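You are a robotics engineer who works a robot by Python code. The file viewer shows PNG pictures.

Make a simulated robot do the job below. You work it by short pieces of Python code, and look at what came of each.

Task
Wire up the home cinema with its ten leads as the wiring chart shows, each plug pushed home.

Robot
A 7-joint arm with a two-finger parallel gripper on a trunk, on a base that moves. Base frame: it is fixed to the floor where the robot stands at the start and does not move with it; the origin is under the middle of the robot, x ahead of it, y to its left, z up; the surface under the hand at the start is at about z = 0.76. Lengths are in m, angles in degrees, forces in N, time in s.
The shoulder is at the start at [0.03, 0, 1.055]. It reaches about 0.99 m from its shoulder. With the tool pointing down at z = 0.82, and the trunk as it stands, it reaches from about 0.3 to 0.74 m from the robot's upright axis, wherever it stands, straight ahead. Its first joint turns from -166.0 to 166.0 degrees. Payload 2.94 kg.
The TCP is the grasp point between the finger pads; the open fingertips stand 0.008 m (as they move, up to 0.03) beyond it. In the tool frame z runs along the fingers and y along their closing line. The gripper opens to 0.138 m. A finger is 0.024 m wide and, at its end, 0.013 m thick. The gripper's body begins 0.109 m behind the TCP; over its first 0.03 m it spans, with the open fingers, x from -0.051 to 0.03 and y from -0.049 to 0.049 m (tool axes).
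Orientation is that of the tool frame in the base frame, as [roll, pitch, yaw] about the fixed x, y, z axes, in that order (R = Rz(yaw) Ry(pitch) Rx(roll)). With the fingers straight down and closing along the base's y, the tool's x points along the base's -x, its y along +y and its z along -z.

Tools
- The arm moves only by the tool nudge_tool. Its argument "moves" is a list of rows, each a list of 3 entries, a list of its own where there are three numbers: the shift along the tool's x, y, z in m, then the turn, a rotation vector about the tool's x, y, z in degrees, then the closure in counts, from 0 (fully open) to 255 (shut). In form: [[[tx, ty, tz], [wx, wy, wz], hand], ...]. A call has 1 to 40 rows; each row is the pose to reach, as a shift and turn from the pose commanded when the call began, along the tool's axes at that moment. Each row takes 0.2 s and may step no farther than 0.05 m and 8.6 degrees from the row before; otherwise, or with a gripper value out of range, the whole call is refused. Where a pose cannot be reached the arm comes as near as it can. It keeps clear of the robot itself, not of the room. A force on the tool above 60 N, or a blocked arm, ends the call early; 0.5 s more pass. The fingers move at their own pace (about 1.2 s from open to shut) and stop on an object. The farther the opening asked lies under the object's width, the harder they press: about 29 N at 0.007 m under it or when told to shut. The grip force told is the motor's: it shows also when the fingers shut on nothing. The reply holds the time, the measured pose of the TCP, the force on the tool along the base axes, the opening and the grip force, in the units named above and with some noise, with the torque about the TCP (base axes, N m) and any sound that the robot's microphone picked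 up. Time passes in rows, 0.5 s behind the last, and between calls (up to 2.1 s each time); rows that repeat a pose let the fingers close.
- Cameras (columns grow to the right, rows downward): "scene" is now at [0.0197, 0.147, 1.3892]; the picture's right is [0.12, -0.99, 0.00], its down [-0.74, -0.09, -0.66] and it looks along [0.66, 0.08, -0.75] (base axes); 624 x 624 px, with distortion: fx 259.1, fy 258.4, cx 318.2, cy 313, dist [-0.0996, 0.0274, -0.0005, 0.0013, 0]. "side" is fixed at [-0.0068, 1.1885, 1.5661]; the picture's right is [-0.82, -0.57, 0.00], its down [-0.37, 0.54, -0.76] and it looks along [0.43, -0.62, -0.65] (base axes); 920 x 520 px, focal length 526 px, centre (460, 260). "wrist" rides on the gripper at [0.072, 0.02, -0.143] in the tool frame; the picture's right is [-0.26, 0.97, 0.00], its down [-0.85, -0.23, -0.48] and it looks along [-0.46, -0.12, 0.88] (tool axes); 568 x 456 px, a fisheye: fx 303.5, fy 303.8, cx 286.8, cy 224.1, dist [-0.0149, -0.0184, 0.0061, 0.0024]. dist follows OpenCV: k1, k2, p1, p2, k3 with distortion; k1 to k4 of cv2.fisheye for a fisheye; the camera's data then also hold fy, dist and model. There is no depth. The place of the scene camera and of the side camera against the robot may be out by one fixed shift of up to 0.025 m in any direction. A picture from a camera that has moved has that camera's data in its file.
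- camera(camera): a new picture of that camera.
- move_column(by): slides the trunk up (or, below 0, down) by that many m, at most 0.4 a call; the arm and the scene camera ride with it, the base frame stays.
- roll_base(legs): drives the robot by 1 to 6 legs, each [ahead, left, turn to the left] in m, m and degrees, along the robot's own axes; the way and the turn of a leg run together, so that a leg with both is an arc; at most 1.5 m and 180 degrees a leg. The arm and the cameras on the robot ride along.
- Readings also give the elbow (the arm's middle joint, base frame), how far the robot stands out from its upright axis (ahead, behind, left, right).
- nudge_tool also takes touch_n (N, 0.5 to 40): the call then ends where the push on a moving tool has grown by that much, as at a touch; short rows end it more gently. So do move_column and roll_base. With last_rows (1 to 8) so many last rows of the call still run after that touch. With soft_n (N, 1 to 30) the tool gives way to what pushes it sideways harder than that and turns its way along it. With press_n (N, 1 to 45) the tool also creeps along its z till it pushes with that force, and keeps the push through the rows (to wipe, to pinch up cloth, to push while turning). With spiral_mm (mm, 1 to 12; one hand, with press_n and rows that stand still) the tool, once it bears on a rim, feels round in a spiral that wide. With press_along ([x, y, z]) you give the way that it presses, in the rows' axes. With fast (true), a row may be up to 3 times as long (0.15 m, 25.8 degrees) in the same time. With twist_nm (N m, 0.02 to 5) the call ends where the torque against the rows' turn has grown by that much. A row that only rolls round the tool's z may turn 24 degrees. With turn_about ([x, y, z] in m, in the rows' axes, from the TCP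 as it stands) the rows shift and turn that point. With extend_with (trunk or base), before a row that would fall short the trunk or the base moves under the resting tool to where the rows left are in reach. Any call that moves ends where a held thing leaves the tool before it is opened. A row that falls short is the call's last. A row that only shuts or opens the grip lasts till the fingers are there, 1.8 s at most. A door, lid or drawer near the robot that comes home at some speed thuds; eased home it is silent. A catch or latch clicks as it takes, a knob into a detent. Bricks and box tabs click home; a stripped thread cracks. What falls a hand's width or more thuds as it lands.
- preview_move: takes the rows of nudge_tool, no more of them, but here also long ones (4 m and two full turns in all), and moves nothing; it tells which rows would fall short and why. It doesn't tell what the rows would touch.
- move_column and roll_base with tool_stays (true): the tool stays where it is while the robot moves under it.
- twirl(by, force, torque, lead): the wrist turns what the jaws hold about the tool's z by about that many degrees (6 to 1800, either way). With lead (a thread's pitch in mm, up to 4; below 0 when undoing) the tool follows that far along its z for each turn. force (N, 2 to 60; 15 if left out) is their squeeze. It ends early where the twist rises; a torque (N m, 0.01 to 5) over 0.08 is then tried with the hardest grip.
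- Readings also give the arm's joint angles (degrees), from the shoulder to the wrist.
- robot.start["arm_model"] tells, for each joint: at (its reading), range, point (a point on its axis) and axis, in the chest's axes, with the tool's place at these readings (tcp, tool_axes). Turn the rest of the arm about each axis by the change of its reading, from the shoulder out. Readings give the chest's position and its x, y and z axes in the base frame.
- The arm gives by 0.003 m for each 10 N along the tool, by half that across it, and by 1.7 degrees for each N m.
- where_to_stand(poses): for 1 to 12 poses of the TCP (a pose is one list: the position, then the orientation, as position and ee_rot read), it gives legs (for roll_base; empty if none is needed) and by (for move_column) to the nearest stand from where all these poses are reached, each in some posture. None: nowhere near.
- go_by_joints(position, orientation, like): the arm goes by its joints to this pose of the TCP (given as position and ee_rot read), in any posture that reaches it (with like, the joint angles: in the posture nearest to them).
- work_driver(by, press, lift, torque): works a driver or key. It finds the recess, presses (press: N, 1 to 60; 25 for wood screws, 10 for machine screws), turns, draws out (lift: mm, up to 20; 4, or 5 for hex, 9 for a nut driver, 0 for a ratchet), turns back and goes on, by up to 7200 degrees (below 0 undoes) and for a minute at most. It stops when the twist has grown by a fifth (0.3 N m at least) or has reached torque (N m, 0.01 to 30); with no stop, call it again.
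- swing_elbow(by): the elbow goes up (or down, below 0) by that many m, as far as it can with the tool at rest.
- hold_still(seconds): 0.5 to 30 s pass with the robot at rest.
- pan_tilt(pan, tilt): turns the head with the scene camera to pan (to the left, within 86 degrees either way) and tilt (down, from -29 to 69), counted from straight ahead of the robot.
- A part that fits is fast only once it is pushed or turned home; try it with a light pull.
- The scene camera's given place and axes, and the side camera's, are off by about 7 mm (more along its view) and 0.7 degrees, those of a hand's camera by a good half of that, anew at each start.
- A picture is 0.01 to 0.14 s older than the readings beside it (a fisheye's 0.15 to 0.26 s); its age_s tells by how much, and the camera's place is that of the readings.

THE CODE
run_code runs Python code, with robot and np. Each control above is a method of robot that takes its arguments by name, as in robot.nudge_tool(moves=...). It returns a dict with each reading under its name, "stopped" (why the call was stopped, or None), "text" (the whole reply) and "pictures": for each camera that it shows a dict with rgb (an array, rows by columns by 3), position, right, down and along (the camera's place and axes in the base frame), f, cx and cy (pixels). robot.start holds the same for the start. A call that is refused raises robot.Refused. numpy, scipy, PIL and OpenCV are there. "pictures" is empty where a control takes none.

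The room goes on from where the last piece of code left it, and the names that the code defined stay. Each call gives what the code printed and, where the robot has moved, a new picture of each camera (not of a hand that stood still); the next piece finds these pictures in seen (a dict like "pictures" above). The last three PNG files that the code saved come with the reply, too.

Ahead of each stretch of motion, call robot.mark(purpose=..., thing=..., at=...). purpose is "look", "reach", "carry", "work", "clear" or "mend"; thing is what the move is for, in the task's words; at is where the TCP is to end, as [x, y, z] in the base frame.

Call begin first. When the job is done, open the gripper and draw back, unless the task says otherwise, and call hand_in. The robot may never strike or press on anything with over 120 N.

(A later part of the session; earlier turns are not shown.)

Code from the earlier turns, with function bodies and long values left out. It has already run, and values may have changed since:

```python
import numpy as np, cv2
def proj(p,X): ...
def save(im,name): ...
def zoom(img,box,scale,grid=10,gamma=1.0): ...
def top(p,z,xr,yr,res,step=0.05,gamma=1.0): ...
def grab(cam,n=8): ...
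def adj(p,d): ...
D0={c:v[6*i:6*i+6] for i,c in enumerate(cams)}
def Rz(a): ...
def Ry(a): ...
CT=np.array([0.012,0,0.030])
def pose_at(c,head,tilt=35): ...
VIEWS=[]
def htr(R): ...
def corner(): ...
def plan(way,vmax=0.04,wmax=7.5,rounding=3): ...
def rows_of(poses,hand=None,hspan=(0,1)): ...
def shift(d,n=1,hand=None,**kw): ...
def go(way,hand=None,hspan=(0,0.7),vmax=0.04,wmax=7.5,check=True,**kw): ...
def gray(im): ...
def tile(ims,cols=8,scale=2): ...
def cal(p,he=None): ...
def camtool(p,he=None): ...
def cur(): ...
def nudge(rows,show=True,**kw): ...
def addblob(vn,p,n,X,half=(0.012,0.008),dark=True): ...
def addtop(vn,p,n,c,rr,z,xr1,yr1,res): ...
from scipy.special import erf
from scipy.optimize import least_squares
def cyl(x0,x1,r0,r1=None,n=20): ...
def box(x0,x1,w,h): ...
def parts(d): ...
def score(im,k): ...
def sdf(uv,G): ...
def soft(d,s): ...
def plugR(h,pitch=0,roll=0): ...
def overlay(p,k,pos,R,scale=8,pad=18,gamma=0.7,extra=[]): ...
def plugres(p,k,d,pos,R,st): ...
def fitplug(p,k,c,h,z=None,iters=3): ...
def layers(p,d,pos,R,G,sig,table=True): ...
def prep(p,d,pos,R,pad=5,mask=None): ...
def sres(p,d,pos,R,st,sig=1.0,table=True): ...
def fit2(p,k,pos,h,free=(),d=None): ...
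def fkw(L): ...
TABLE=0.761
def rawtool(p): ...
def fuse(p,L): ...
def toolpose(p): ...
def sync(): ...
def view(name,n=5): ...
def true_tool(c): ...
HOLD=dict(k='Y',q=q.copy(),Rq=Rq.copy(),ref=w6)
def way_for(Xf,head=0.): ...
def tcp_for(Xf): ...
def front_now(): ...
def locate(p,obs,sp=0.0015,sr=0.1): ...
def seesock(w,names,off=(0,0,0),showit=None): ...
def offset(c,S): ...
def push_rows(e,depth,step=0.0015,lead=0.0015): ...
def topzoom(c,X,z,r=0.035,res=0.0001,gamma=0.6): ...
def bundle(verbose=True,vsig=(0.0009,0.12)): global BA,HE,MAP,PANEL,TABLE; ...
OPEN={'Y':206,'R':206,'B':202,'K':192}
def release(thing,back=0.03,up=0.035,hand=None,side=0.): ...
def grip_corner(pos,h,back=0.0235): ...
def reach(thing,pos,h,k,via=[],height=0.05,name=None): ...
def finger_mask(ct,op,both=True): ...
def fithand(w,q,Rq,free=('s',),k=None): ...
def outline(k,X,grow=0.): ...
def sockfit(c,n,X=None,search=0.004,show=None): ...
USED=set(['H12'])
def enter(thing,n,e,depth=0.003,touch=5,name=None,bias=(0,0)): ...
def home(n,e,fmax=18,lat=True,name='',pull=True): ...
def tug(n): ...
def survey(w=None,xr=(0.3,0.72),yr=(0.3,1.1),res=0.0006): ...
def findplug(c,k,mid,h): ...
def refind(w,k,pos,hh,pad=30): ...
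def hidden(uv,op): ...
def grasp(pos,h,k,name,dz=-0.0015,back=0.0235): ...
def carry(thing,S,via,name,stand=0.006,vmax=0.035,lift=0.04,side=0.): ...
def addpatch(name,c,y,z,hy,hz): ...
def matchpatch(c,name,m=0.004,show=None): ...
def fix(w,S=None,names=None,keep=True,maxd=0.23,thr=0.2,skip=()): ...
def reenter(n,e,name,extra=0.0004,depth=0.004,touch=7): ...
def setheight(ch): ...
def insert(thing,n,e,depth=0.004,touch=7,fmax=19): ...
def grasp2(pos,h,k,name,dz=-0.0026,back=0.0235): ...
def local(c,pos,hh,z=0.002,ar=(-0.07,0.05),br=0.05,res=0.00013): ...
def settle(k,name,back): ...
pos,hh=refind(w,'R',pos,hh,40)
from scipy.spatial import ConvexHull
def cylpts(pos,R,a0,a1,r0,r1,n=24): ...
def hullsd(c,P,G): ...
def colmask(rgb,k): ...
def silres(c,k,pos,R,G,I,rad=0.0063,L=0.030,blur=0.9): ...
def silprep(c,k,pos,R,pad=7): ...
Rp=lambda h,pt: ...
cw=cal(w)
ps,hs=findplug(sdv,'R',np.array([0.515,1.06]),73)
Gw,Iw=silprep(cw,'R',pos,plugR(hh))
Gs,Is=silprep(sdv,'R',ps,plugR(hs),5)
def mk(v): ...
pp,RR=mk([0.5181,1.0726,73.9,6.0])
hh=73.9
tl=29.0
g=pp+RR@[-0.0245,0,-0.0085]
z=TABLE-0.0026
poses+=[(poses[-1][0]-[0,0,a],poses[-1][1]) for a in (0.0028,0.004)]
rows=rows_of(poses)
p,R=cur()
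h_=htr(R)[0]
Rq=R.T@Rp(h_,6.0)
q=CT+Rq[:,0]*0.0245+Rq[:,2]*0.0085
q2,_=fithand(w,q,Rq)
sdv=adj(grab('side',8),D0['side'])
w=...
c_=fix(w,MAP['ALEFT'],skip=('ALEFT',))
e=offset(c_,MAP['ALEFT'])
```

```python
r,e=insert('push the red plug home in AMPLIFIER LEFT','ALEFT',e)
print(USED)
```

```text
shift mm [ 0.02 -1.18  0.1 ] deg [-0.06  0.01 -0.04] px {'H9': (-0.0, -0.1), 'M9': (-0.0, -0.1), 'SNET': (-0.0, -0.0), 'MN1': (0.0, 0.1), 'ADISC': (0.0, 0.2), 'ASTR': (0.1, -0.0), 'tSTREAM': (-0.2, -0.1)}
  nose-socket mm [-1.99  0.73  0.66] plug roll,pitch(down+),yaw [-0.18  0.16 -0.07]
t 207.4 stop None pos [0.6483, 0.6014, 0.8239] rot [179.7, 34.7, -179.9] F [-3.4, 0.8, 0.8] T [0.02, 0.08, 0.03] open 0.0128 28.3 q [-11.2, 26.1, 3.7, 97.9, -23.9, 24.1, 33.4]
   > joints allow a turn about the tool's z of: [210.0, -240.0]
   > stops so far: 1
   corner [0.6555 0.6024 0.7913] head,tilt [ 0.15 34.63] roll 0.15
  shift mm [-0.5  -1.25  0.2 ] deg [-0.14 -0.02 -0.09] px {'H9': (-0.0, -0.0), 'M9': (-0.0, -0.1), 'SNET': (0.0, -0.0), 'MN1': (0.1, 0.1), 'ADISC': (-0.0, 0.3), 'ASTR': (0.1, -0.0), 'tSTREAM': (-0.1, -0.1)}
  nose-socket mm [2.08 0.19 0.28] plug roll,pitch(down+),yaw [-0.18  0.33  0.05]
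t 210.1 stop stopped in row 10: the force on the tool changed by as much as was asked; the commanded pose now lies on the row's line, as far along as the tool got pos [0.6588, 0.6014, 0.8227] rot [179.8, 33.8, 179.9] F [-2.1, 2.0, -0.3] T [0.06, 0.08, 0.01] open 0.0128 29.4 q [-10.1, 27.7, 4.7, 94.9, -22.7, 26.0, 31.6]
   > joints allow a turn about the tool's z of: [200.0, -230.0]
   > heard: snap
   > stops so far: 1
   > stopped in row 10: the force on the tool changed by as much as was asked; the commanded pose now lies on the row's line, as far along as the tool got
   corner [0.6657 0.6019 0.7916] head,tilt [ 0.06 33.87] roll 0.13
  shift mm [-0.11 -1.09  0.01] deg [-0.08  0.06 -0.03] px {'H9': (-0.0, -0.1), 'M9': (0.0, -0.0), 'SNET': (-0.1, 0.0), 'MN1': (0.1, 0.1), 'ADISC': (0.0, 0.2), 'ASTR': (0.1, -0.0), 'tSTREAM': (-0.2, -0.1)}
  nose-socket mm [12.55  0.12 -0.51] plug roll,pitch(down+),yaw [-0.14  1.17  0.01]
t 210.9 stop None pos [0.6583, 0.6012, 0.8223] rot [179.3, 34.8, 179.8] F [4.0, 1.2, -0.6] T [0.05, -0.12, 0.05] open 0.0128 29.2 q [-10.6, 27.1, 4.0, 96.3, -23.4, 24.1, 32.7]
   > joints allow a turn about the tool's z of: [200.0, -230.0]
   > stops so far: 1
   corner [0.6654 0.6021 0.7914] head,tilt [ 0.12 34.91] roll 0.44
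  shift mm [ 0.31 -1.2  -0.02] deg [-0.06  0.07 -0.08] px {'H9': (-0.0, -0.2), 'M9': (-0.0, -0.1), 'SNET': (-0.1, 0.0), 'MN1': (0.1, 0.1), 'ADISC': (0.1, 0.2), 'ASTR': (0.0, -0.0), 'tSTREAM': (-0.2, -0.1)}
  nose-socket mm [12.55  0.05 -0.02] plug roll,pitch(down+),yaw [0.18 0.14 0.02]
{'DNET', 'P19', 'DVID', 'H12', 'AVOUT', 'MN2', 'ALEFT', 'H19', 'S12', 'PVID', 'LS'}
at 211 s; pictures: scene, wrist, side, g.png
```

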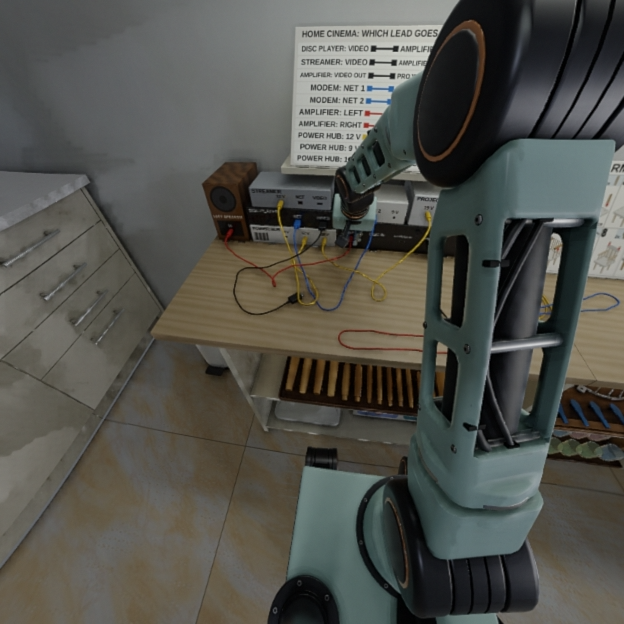

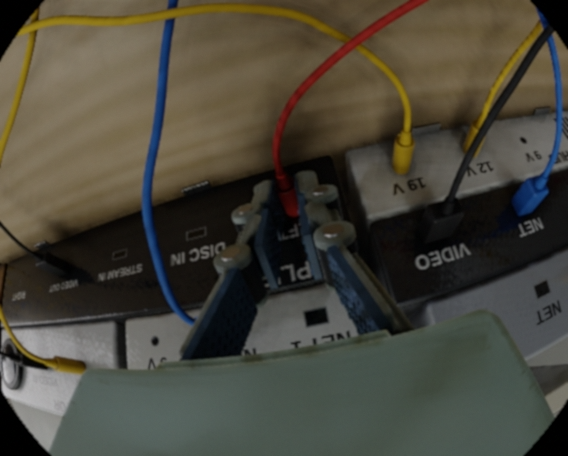

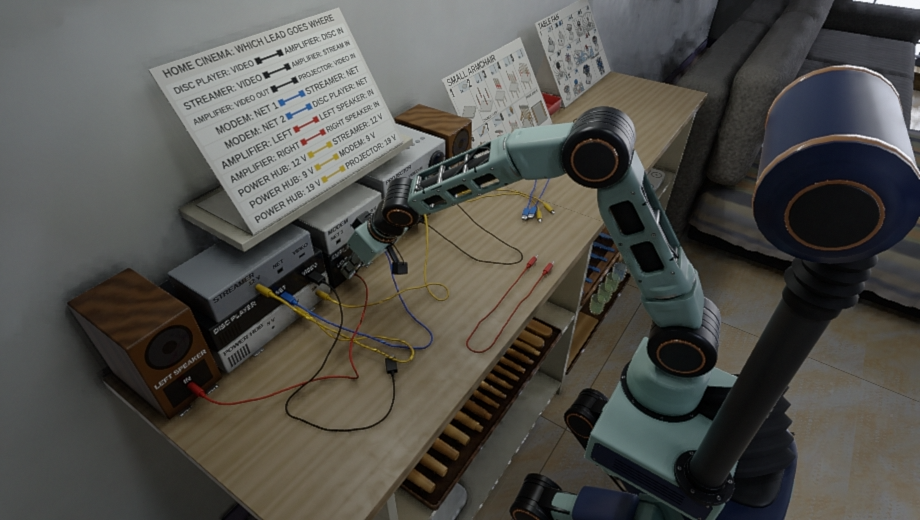

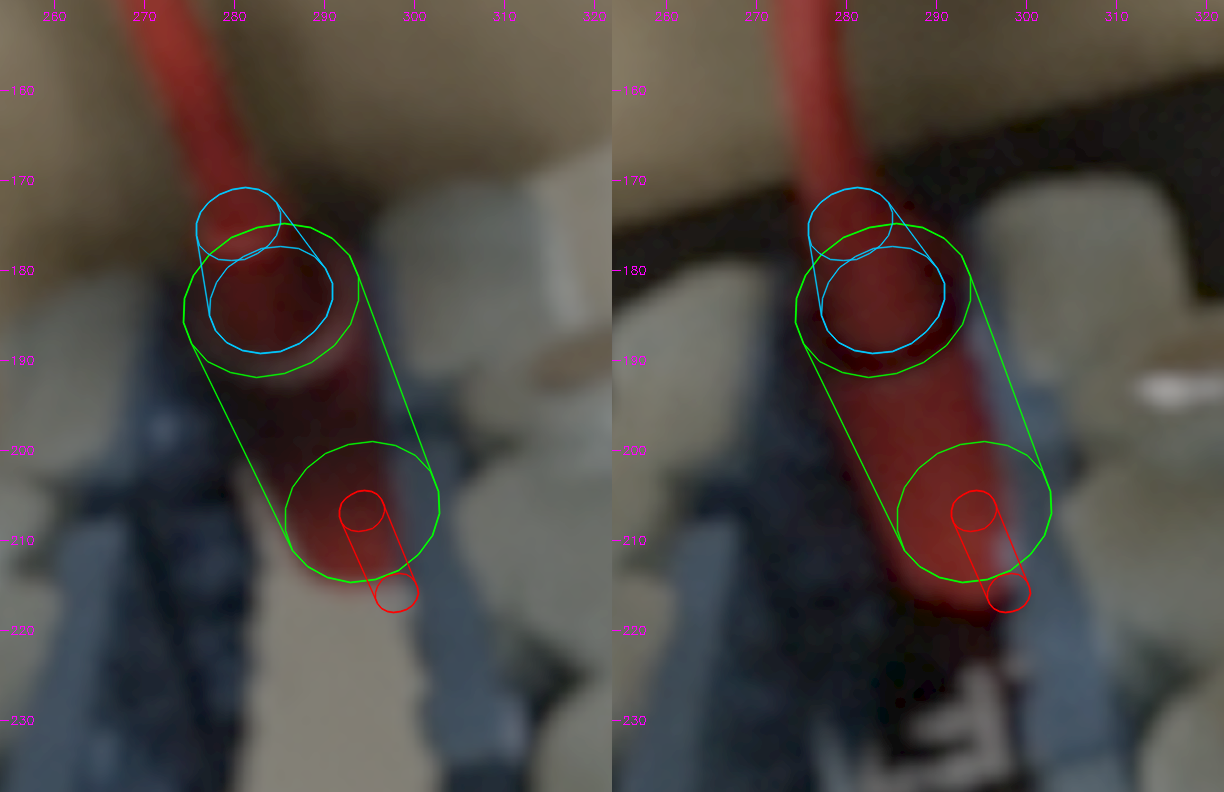

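```python
sd=adj(grab('side',6),D0['side']); scn=adj(grab('scene',6),D0['scene'])
a=top(sd,TABLE+0.006,(0.36,0.62),(0.6,0.95),0.0004,0.02,0.7); b=top(scn,TABLE+0.006,(0.36,0.62),(0.6,0.95),0.0004,0.02,0.7)
save(np.hstack([a,b]),'a.png')
pos,hh=findplug(sd,'K',np.array([0.453,0.731]),-50)
save(overlay(sd,'K',pos,plugR(hh),14,20),'b.png')
```

```text
plug K [0.4628 0.7198 0.7657] -42.4 rms 12.7
at 211 s; pictures: a.png, b.png
```

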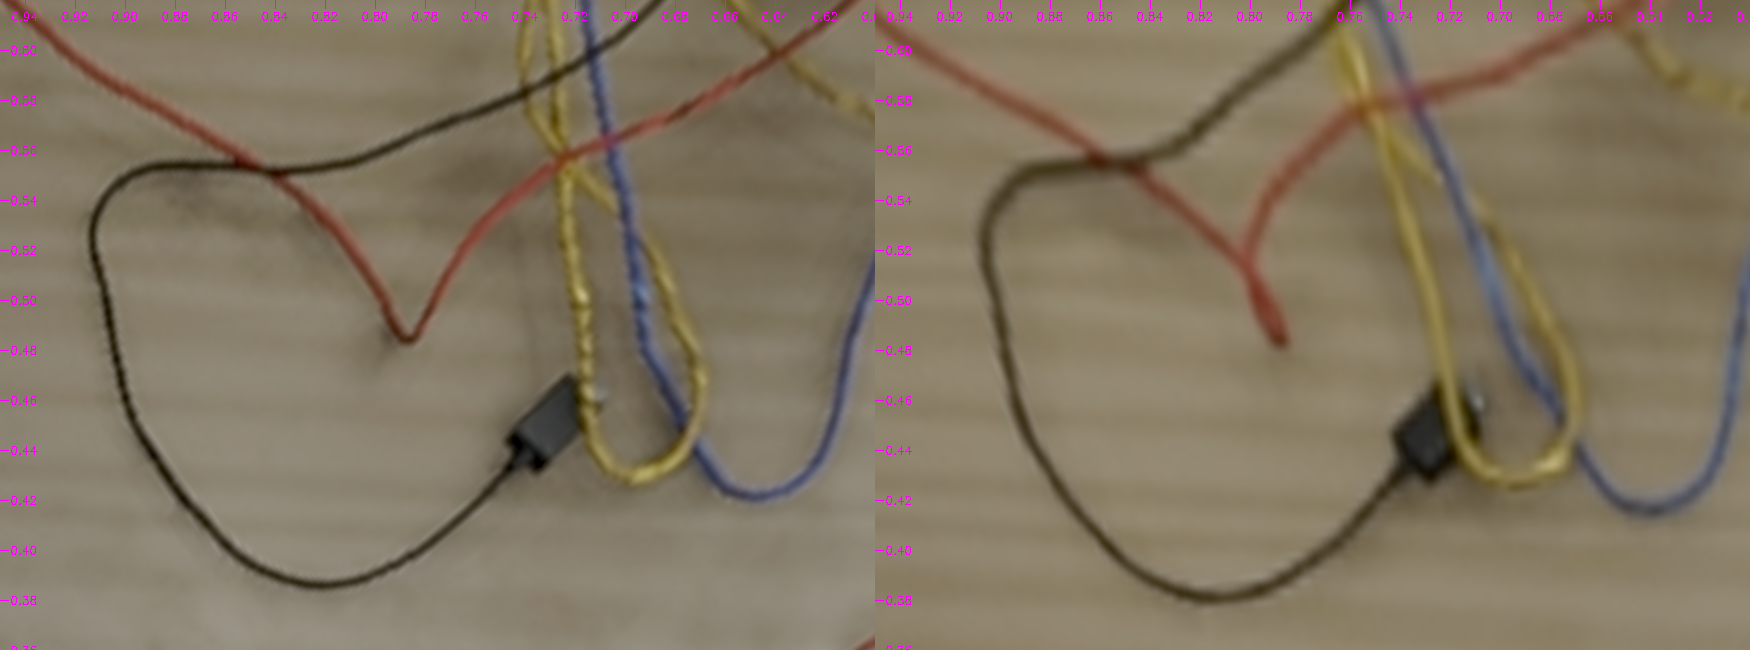

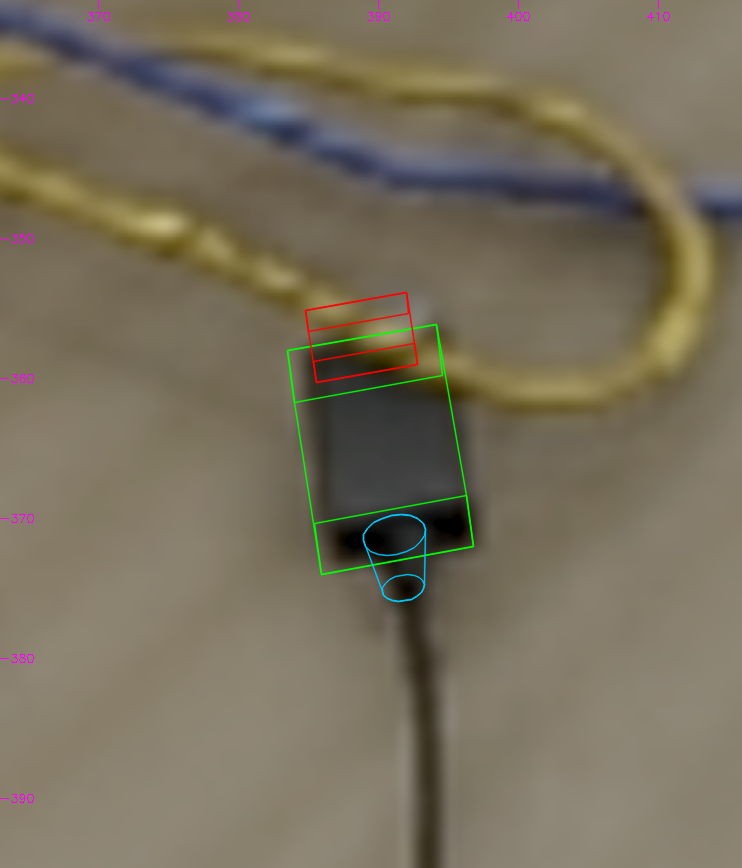

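```python
pos=np.array([0.463,0.7198,0.7657]); hh=-46.
r=release('red plug in AMPLIFIER LEFT',back=0.03,up=0.035)
g=grip_corner(pos,hh,0.0245)
robot.mark(purpose='reach',thing='other plug of the black lead (DISC IN)',at=[float(x) for x in pose_at([g[0],g[1],TABLE],hh)[0]])
g0=grip_corner(pos,hh,0.045)
go([(0.56,0.615,0.865,-5,35),(0.46,0.72,0.855,-35,35),(g0[0],g0[1],TABLE+0.04,hh,35)],OPEN['K'])
w=view('preK1b'); pos,hh=refind(w,'K',pos,hh,45)
save(local(cal(w),pos,hh,0.011),'b.png')
```

```text
t 213.0 stop None pos [0.6263, 0.6013, 0.857] rot [-179.9, 34.7, -179.9] F [-0.3, -0.3, 0.4] T [0.01, 0.01, -0.03] open 0.0256 0.1 q [-11.1, 20.6, 4.5, 100.1, -22.6, 27.3, 32.2]
   > joints allow a turn about the tool's z of: [200.0, -230.0]
   > stops so far: 1
   corner [0.6339 0.6015 0.8261] head,tilt [ 0.13 34.74] roll -0.10
t 215.5 stop None pos [0.4268, 0.7586, 0.8289] rot [179.9, 35.1, 133.6] F [-0.4, 0.7, -0.4] T [0.02, -0.01, -0.02] open 0.0329 0.0 q [-50.1, 25.9, 2.2, 97.0, -38.8, 68.5, 117.3]
   > joints allow a turn about the tool's z of: [60.0, -300.0]
   > stops so far: 1
   corner [0.432  0.754  0.7985] head,tilt [-46.4   35.16] roll 0.08
  plug K [0.4603 0.7197 0.7657] -44.6 rms 13.1
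at 215 s; pictures: scene, wrist, side, a.png, b.png
```

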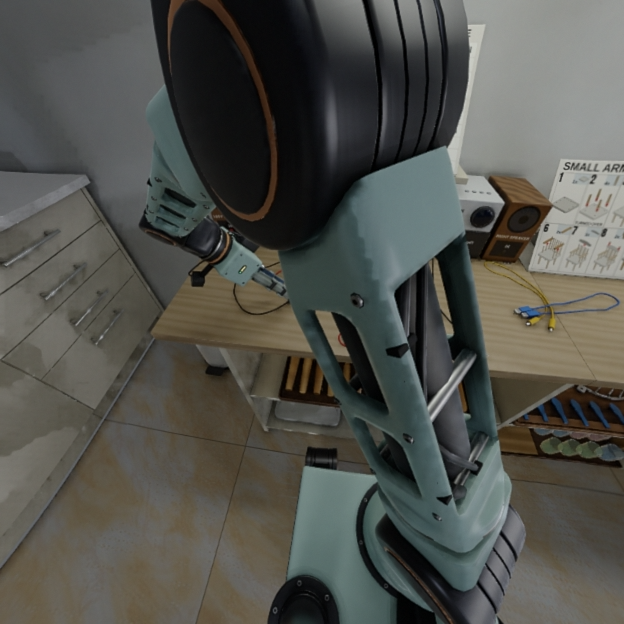

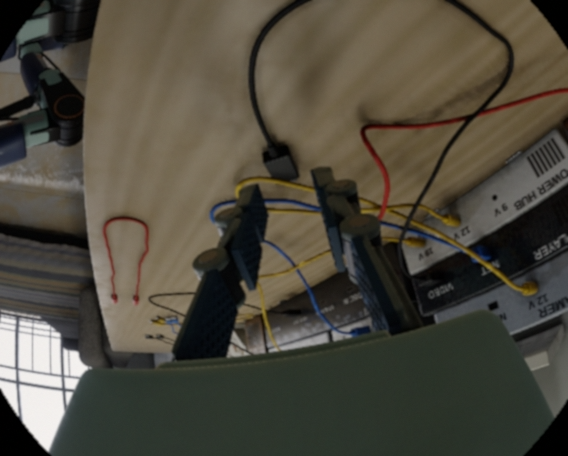

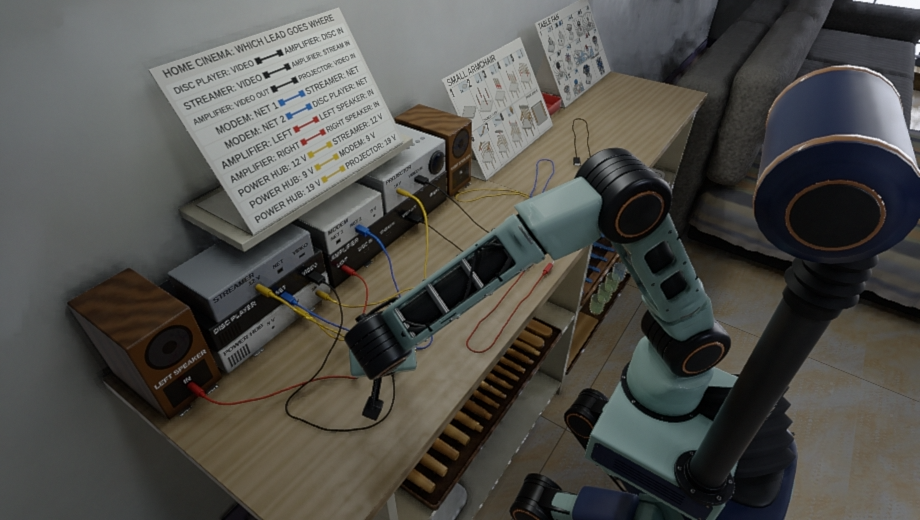

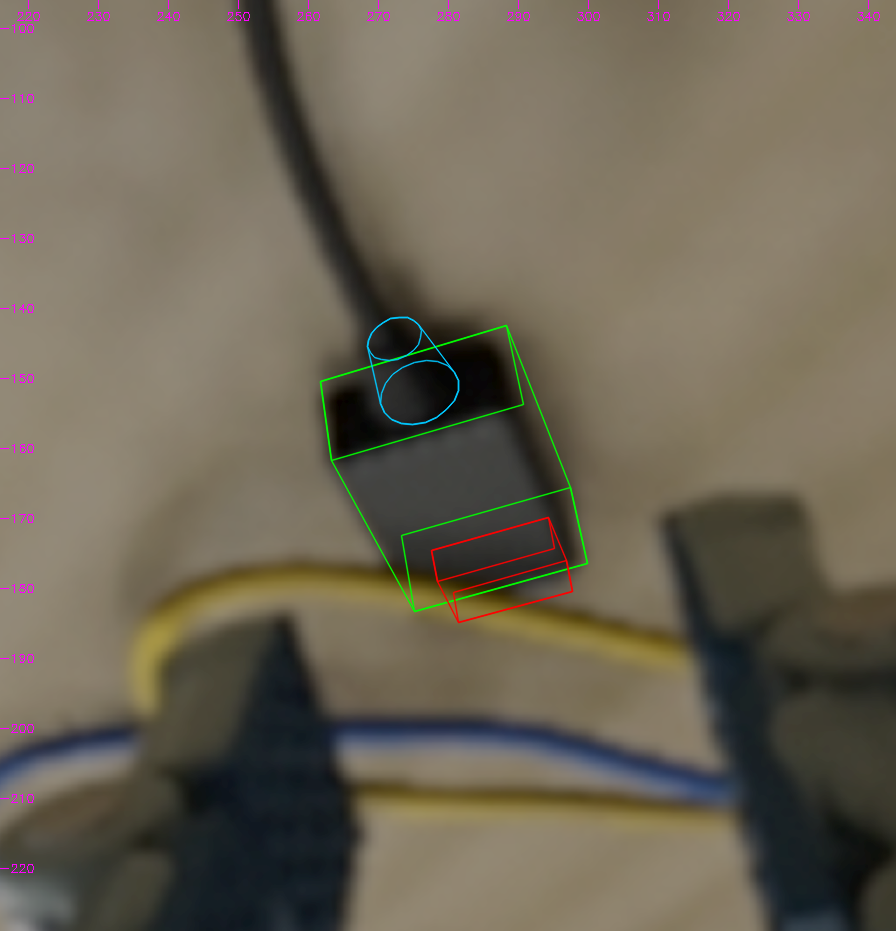

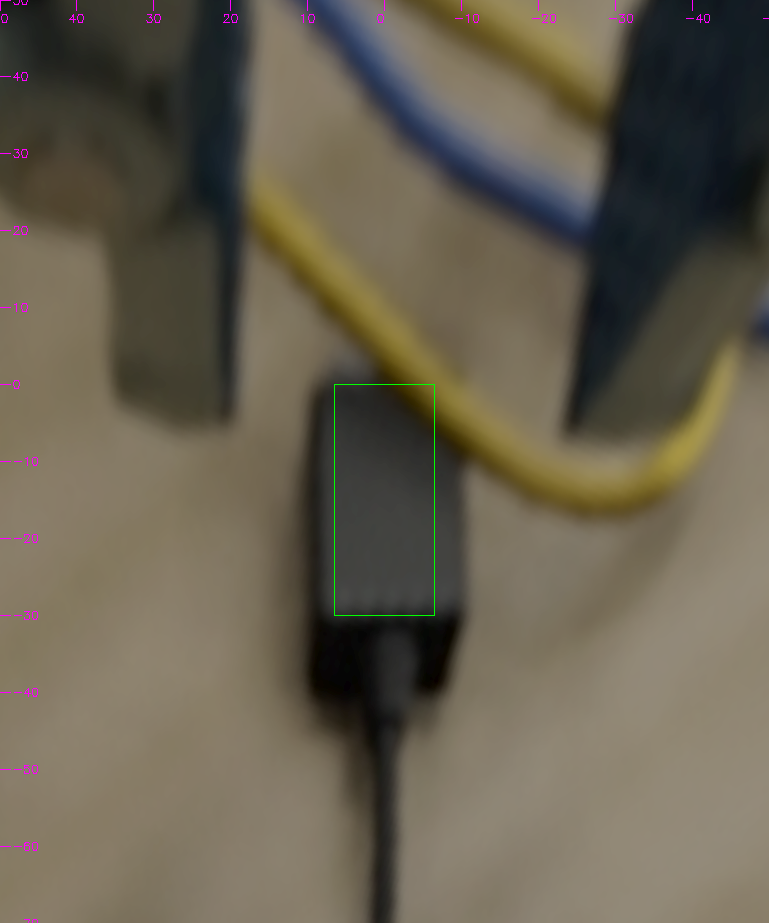

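```python
G=lambda back,h:(*grip_corner(pos,hh,back)[:2],TABLE+h,hh,35)
poses=plan([G(0.045,0.016),G(0.041,0.005),G(0.029,0.0025)],0.014,ease=False)
poses+=[pose_at(G(b,h)[:3],hh) for b,h in ((0.0258,0.0015),(0.0245,0.0),(0.0245,-0.0016),(0.0245,-0.0026))]
rows=rows_of(poses); rows.append([rows[-1][0],rows[-1][1],255])
r=nudge(rows); w=settle('K','gK1b',0.0245)
```

```text
t 218.2 stop None pos [0.4378, 0.7395, 0.7906] rot [-179.7, 35.3, 135.6] F [-0.9, 0.2, 2.7] T [-0.1, -0.04, -0.03] open 0.0211 29.0 q [-48.7, 27.7, 1.0, 101.6, -41.4, 61.6, 118.4]
   > joints allow a turn about the tool's z of: [60.0, -300.0]
   > stops so far: 1
   corner [0.4434 0.7355 0.7594] head,tilt [-44.61  35.3 ] roll -0.27
  in hand {'s': np.float64(-0.56)} rms 8.6
  corner is 23.9 mm behind the front
  axis height 6.8 -> 6.9
at 218 s; pictures: scene, wrist, side, g.png
```

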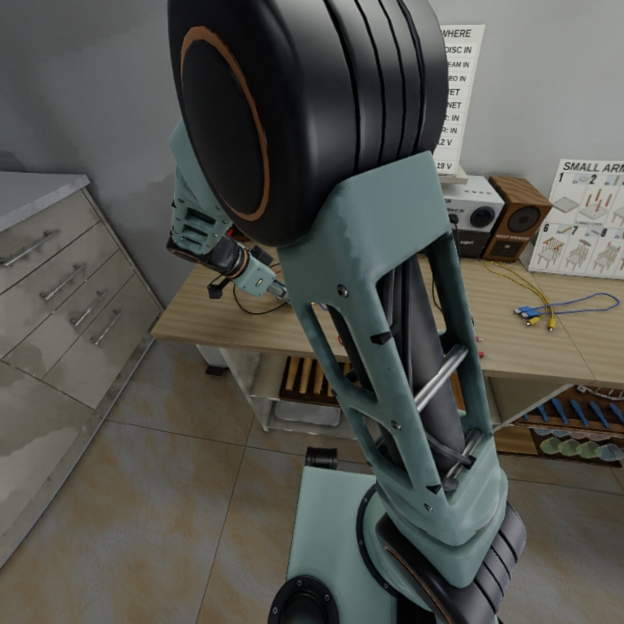

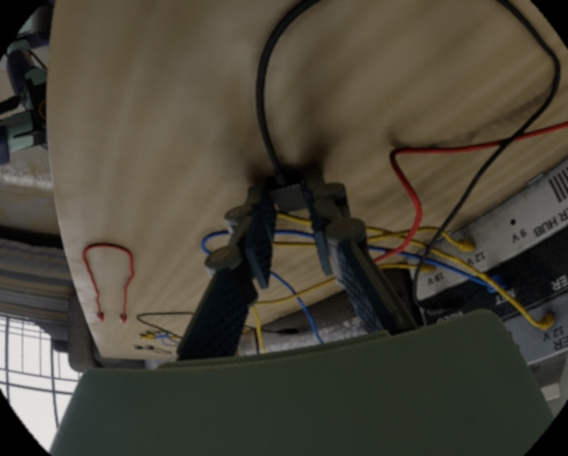

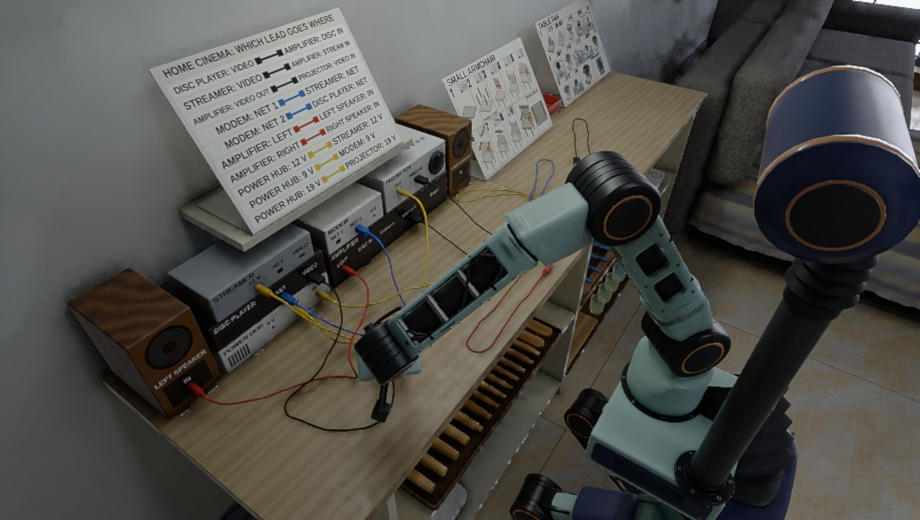

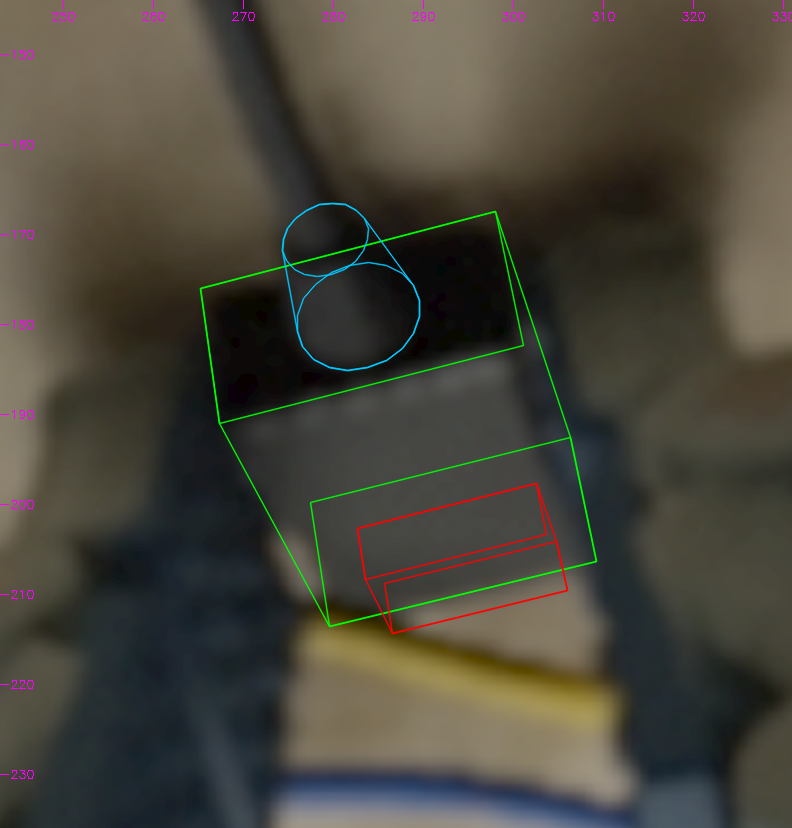

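```python
g1=grip_corner(pos,hh,0.045)
w=carry('black plug to AMPLIFIER DISC IN',MAP['ADISC'],[(g1[0],g1[1],TABLE+0.012,hh,35),(0.425,0.745,0.83,-40,35),(0.45,0.62,0.875,-22,35),(0.52,0.495,0.86,-5,35),(0.575,0.485,0.815,0,35)],'preADISC',lift=0,side=-0.035)
c_=fix(w,MAP['ADISC'],skip=('ADISC',)); e=offset(c_,MAP['ADISC'])
```

```text
t 222.8 stop None pos [0.6476, 0.5259, 0.8216] rot [179.6, 35.4, 179.8] F [0.0, 0.0, -0.4] T [-0.02, 0.0, -0.01] open 0.0211 28.3 q [-12.7, 24.1, -9.1, 102.1, 1.5, 18.8, 4.8]
   > joints allow a turn about the tool's z of: [220.0, -230.0]
   > stops so far: 1
   corner [0.6551 0.5253 0.7895] head,tilt [-0.03 35.4 ] roll 0.28
  nose-socket mm [-5.    0.13 -3.17] plug roll,pitch(down+),yaw [ 0.54 -0.11 -0.03]
  shift mm [-1.04 -0.28  0.17] deg [-0.13  0.   -0.02] px {'M9': (-0.0, 0.0), 'MN1': (0.0, 0.1), 'SVID': (-0.0, -0.1), 'ASTR': (-0.0, -0.0)}
  nose-socket mm [-6.05 -0.45 -2.96] plug roll,pitch(down+),yaw [ 0.41 -0.11 -0.05]
at 223 s; pictures: scene, wrist, side, f.png, g.png, s.png
```

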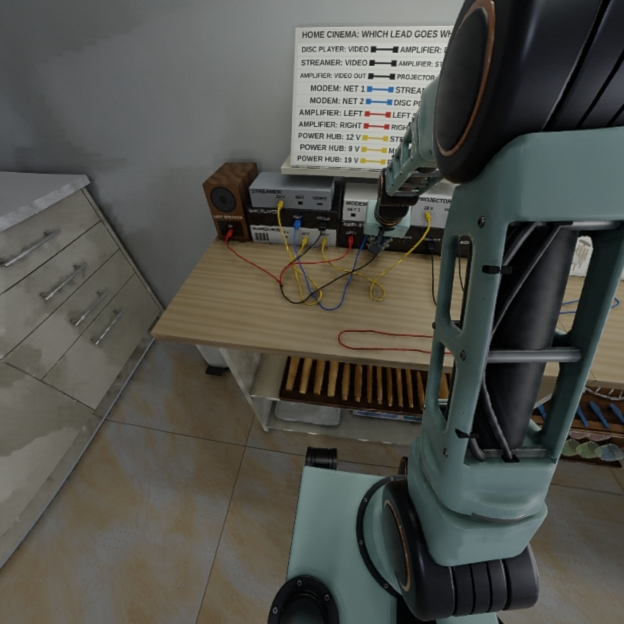

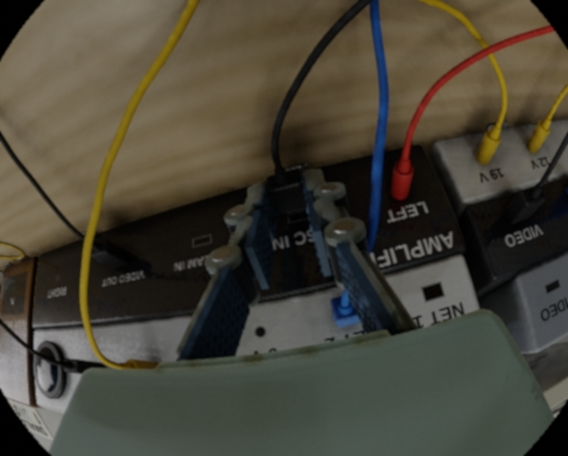

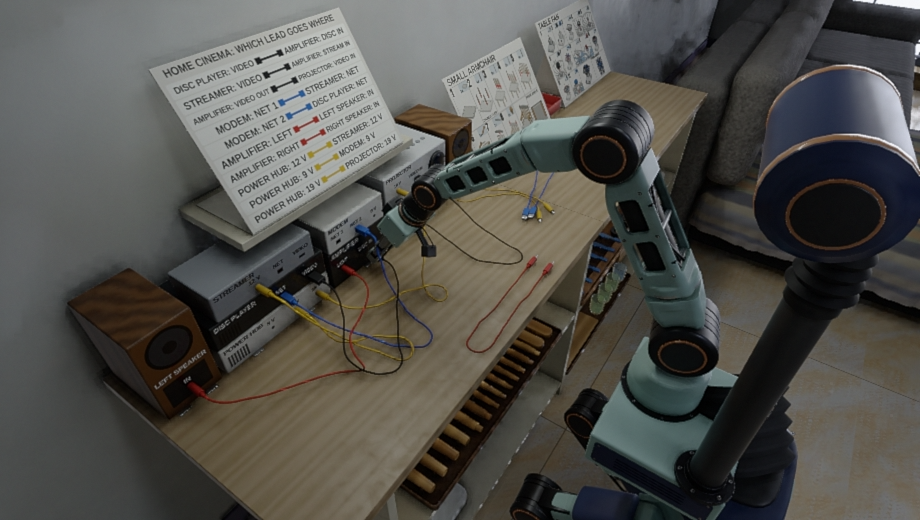

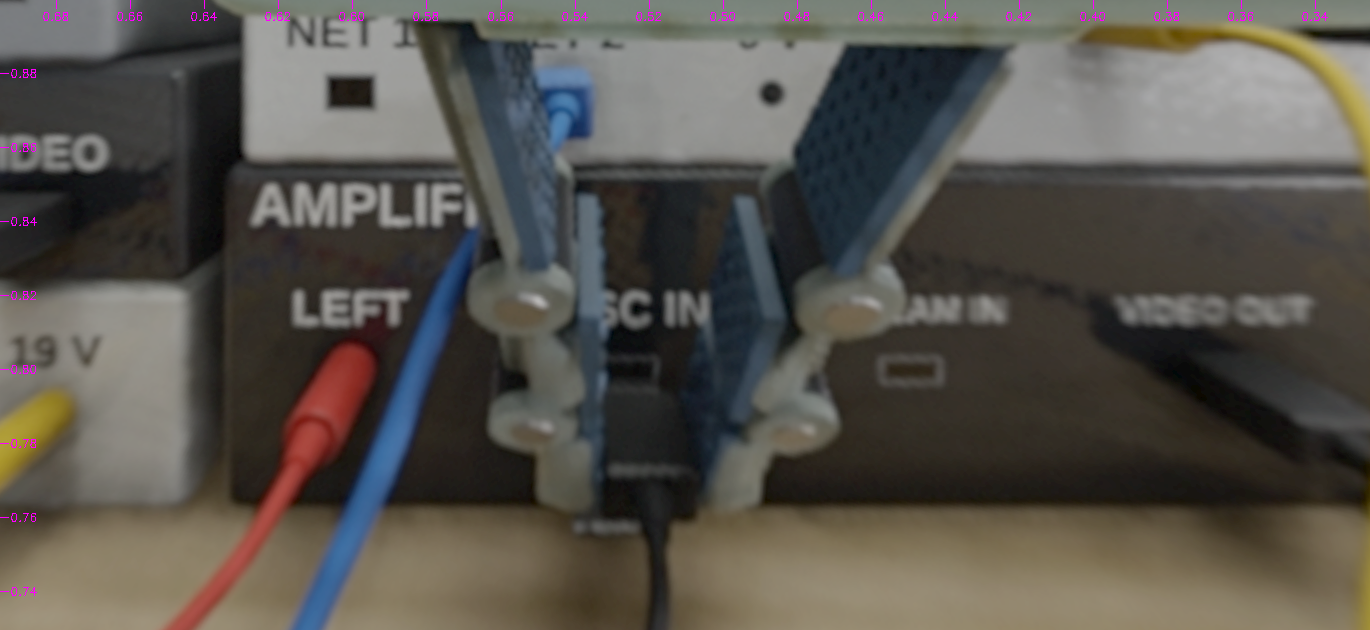

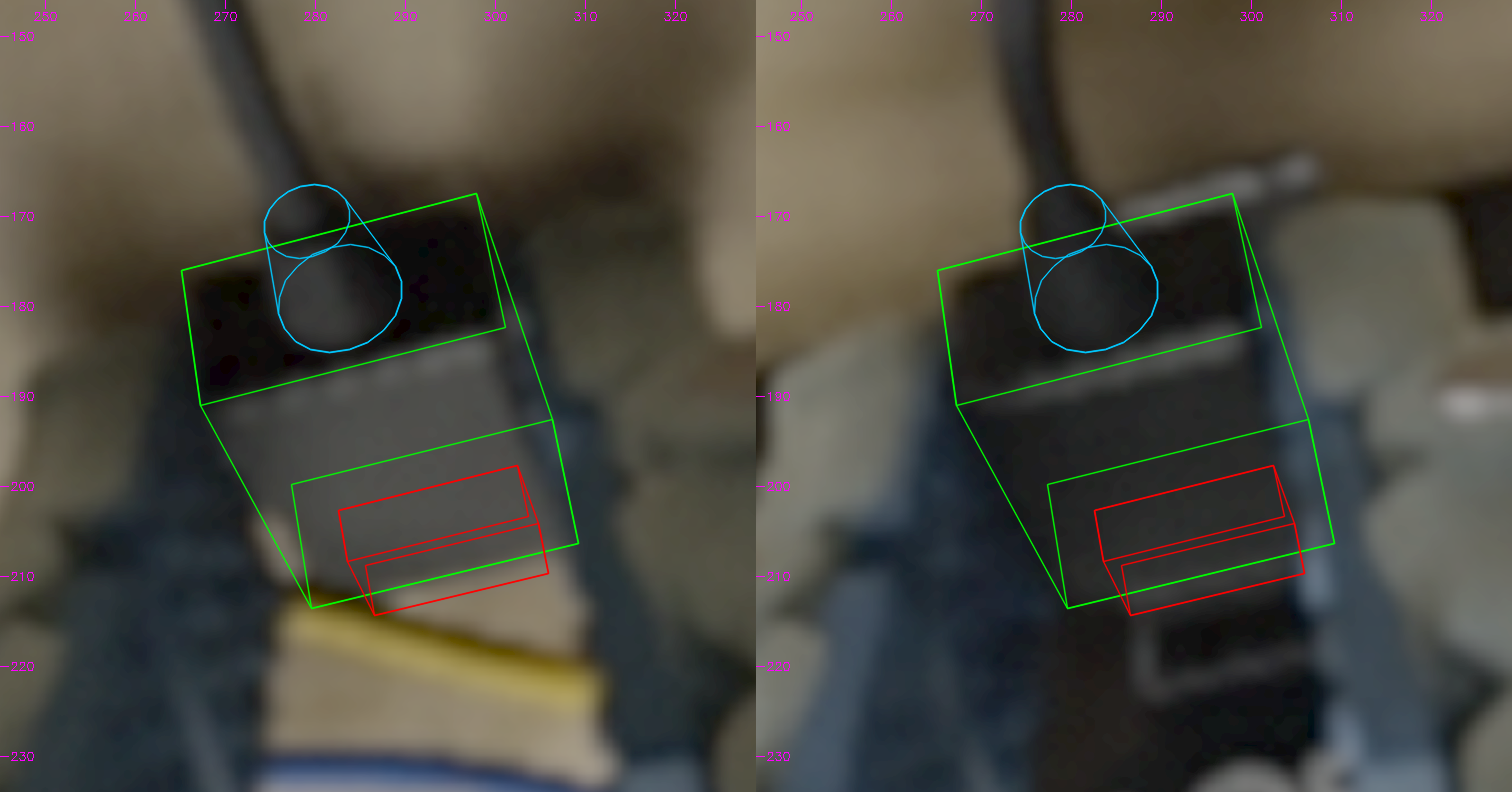

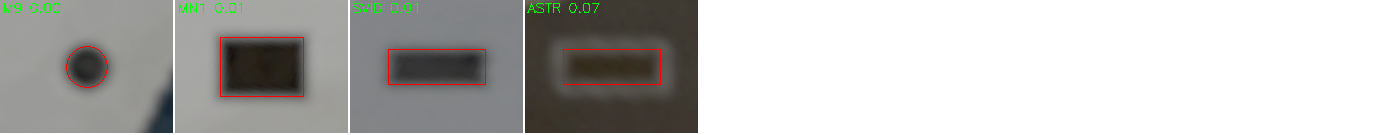

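```python
def insert(thing,n,e,depth=0.004,touch=7,fmax=19,bias=(0.0002,0.)):
    S=MAP[n]; b_=np.r_[0,bias]; e=np.array(e)-b_
    if np.abs(e[1:]).max()>0.0011 and e[0]<-0.005:
        robot.mark(purpose='work',thing=thing,at=tcp_for(S))
        p,R=cur(); d=np.r_[-e[0]-0.005,-e[1]*0.9,-e[2]*0.9]
        nudge(rows_of([(p+d*[a,b,b],R) for a,b in ((0.5,0.7),(0.9,1),(1,1))]),show=False)
        w=view('near'+n,4); c=fix(w,S,skip=(n,),keep=False); e=offset(c,S)-b_
    r,e=enter(thing,n,e,depth=depth,touch=touch)
    if e[0]>0.0012 and np.abs((e-b_)[1:]).max()<0.0012: return home(n,e-b_,fmax)
    print('NOT CLEARLY IN'); return r,e
r,e=insert('push the black plug home in AMPLIFIER DISC IN','ADISC',e,bias=(0.0001,0.0003))
print(USED)
```

```text
shift mm [-0.28  0.27 -0.28] deg [-0.1   0.03 -0.02] px {'MN1': (0.0, 0.1), 'SVID': (-0.0, -0.1), 'ASTR': (-0.0, -0.0)}
  nose-socket mm [-4.88  0.16 -0.29] plug roll,pitch(down+),yaw [ 0.42 -0.08  0.  ]
t 225.7 stop stopped in row 5: the force on the tool changed by as much as was asked; the commanded pose now lies on the row's line, as far along as the tool got pos [0.6542, 0.5252, 0.8247] rot [179.7, 35.5, 179.9] F [-1.3, -0.3, 1.8] T [-0.04, -0.04, 0.03] open 0.0211 28.5 q [-12.3, 24.8, -8.8, 100.5, 1.7, 19.5, 4.4]
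   > joints allow a turn about the tool's z of: [220.0, -230.0]
   > stops so far: 1
   > stopped in row 5: the force on the tool changed by as much as was asked; the commanded pose now lies on the row's line, as far along as the tool got
   corner [0.6624 0.5254 0.7928] head,tilt [ 0.05 35.56] roll 0.25
  shift mm [-0.53 -0.11  0.63] deg [-0.1   0.01 -0.08] px {'MN1': (0.1, 0.1), 'SVID': (-0.1, -0.1), 'ASTR': (-0.0, -0.0)}
  nose-socket mm [ 1.7  -0.33  0.81] plug roll,pitch(down+),yaw [ 0.42 -0.26 -0.03]
t 228.0 stop stopped in row 8: the force on the tool changed by as much as was asked; the commanded pose now lies on the row's line, as far along as the tool got pos [0.6601, 0.5255, 0.8256] rot [179.9, 34.8, 179.8] F [-3.2, -0.1, 0.7] T [0.0, -0.1, 0.01] open 0.0211 29.4 q [-12.2, 25.8, -8.8, 98.5, 1.7, 21.2, 4.6]
   > joints allow a turn about the tool's z of: [220.0, -230.0]
   > heard: snap
   > stops so far: 1
   > stopped in row 8: the force on the tool changed by as much as was asked; the commanded pose now lies on the row's line, as far along as the tool got
   corner [0.6678 0.5252 0.793 ] head,tilt [-0.14 34.88] roll 0.12
  shift mm [-0.72  0.19  0.6 ] deg [-0.03 -0.01  0.01] px {'MN1': (0.0, -0.0), 'ASTR': (-0.1, 0.1), 'tSTREAM': (0.1, -0.1)}
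  nose-socket mm [6.99 0.08 0.69] plug roll,pitch(down+),yaw [ 0.36  0.4  -0.14]
t 228.8 stop None pos [0.6598, 0.5254, 0.8252] rot [179.8, 35.6, 179.9] F [4.2, 0.1, 1.1] T [0.02, -0.18, 0.04] open 0.0211 29.3 q [-12.1, 25.5, -8.6, 99.3, 1.7, 20.0, 4.4]
   > joints allow a turn about the tool's z of: [220.0, -230.0]
   > stops so far: 1
   corner [0.6679 0.526  0.7928] head,tilt [ 0.07 35.58] roll 0.17
  shift mm [-0.73 -0.67  0.5 ] deg [ 0.01  0.   -0.05] px {'MN1': (0.0, 0.0), 'ASTR': (-0.1, 0.0), 'tSTREAM': (0.1, -0.0)}
  nose-socket mm [7.02 0.02 0.74] plug roll,pitch(down+),yaw [ 0.44 -0.28  0.02]
{'DNET', 'P19', 'DVID', 'H12', 'AVOUT', 'MN2', 'ALEFT', 'H19', 'ADISC', 'S12', 'PVID', 'LS'}
at 229 s; pictures: scene, wrist, side, g.png
```

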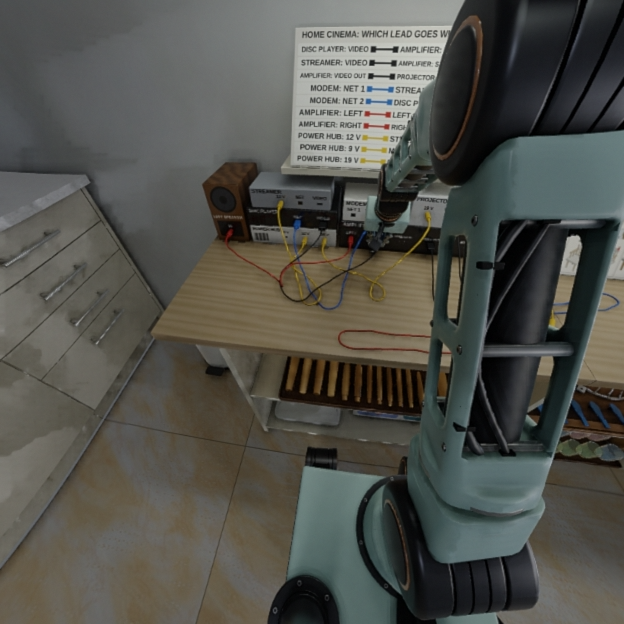

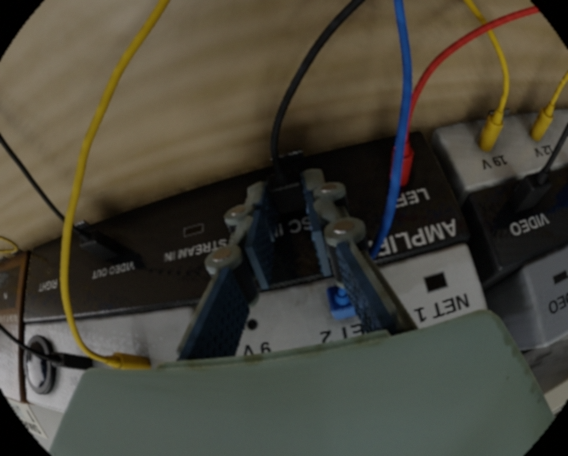

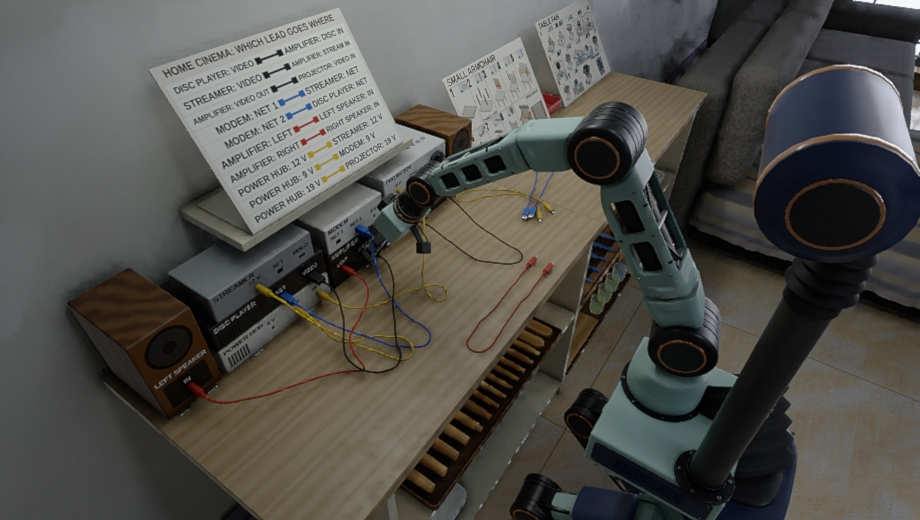

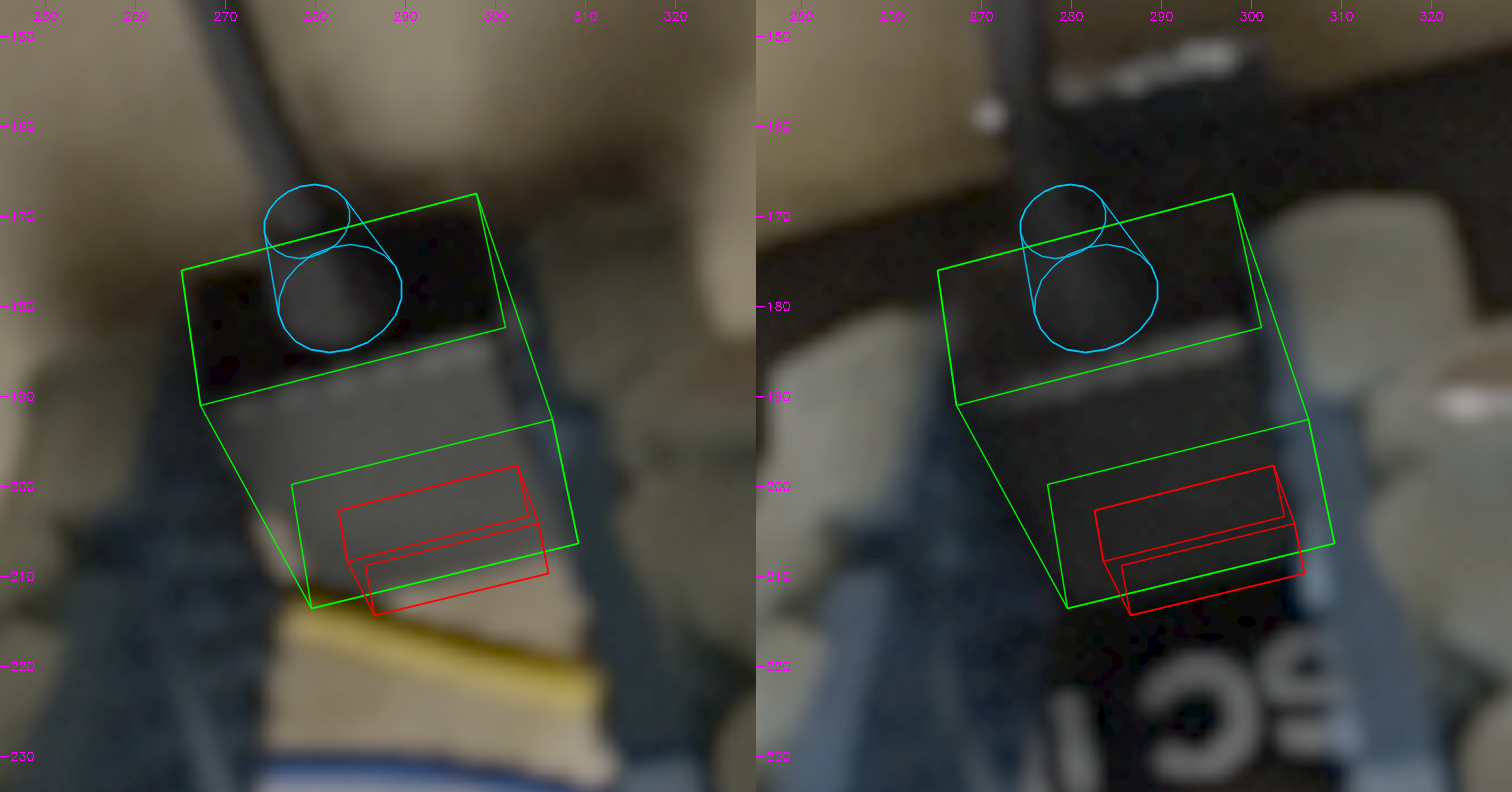

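```python
sd=adj(grab('side',8),D0['side']); scn=adj(grab('scene',8),D0['scene'])
a=top(sd,TABLE+0.005,(0.38,0.70),(-0.18,0.24),0.0005,0.02,0.7); b=top(scn,TABLE+0.005,(0.38,0.70),(-0.18,0.24),0.0005,0.02,0.7)
save(np.hstack([a,b]),'a.png')
save(zoom(sd['rgb'],(505,175,570,230),18,10,0.7),'b.png')
v=[x for x in VIEWS if x['name']=='preloop'][0]
v2=[x for x in VIEWS if x['name']=='gY3b'][0]
save(top(cal(v2),TABLE+0.005,(0.42,0.70),(-0.16,0.22),0.0004,0.02,0.7),'c.png')
```

```text
at 229 s; pictures: a.png, b.png, c.png
```

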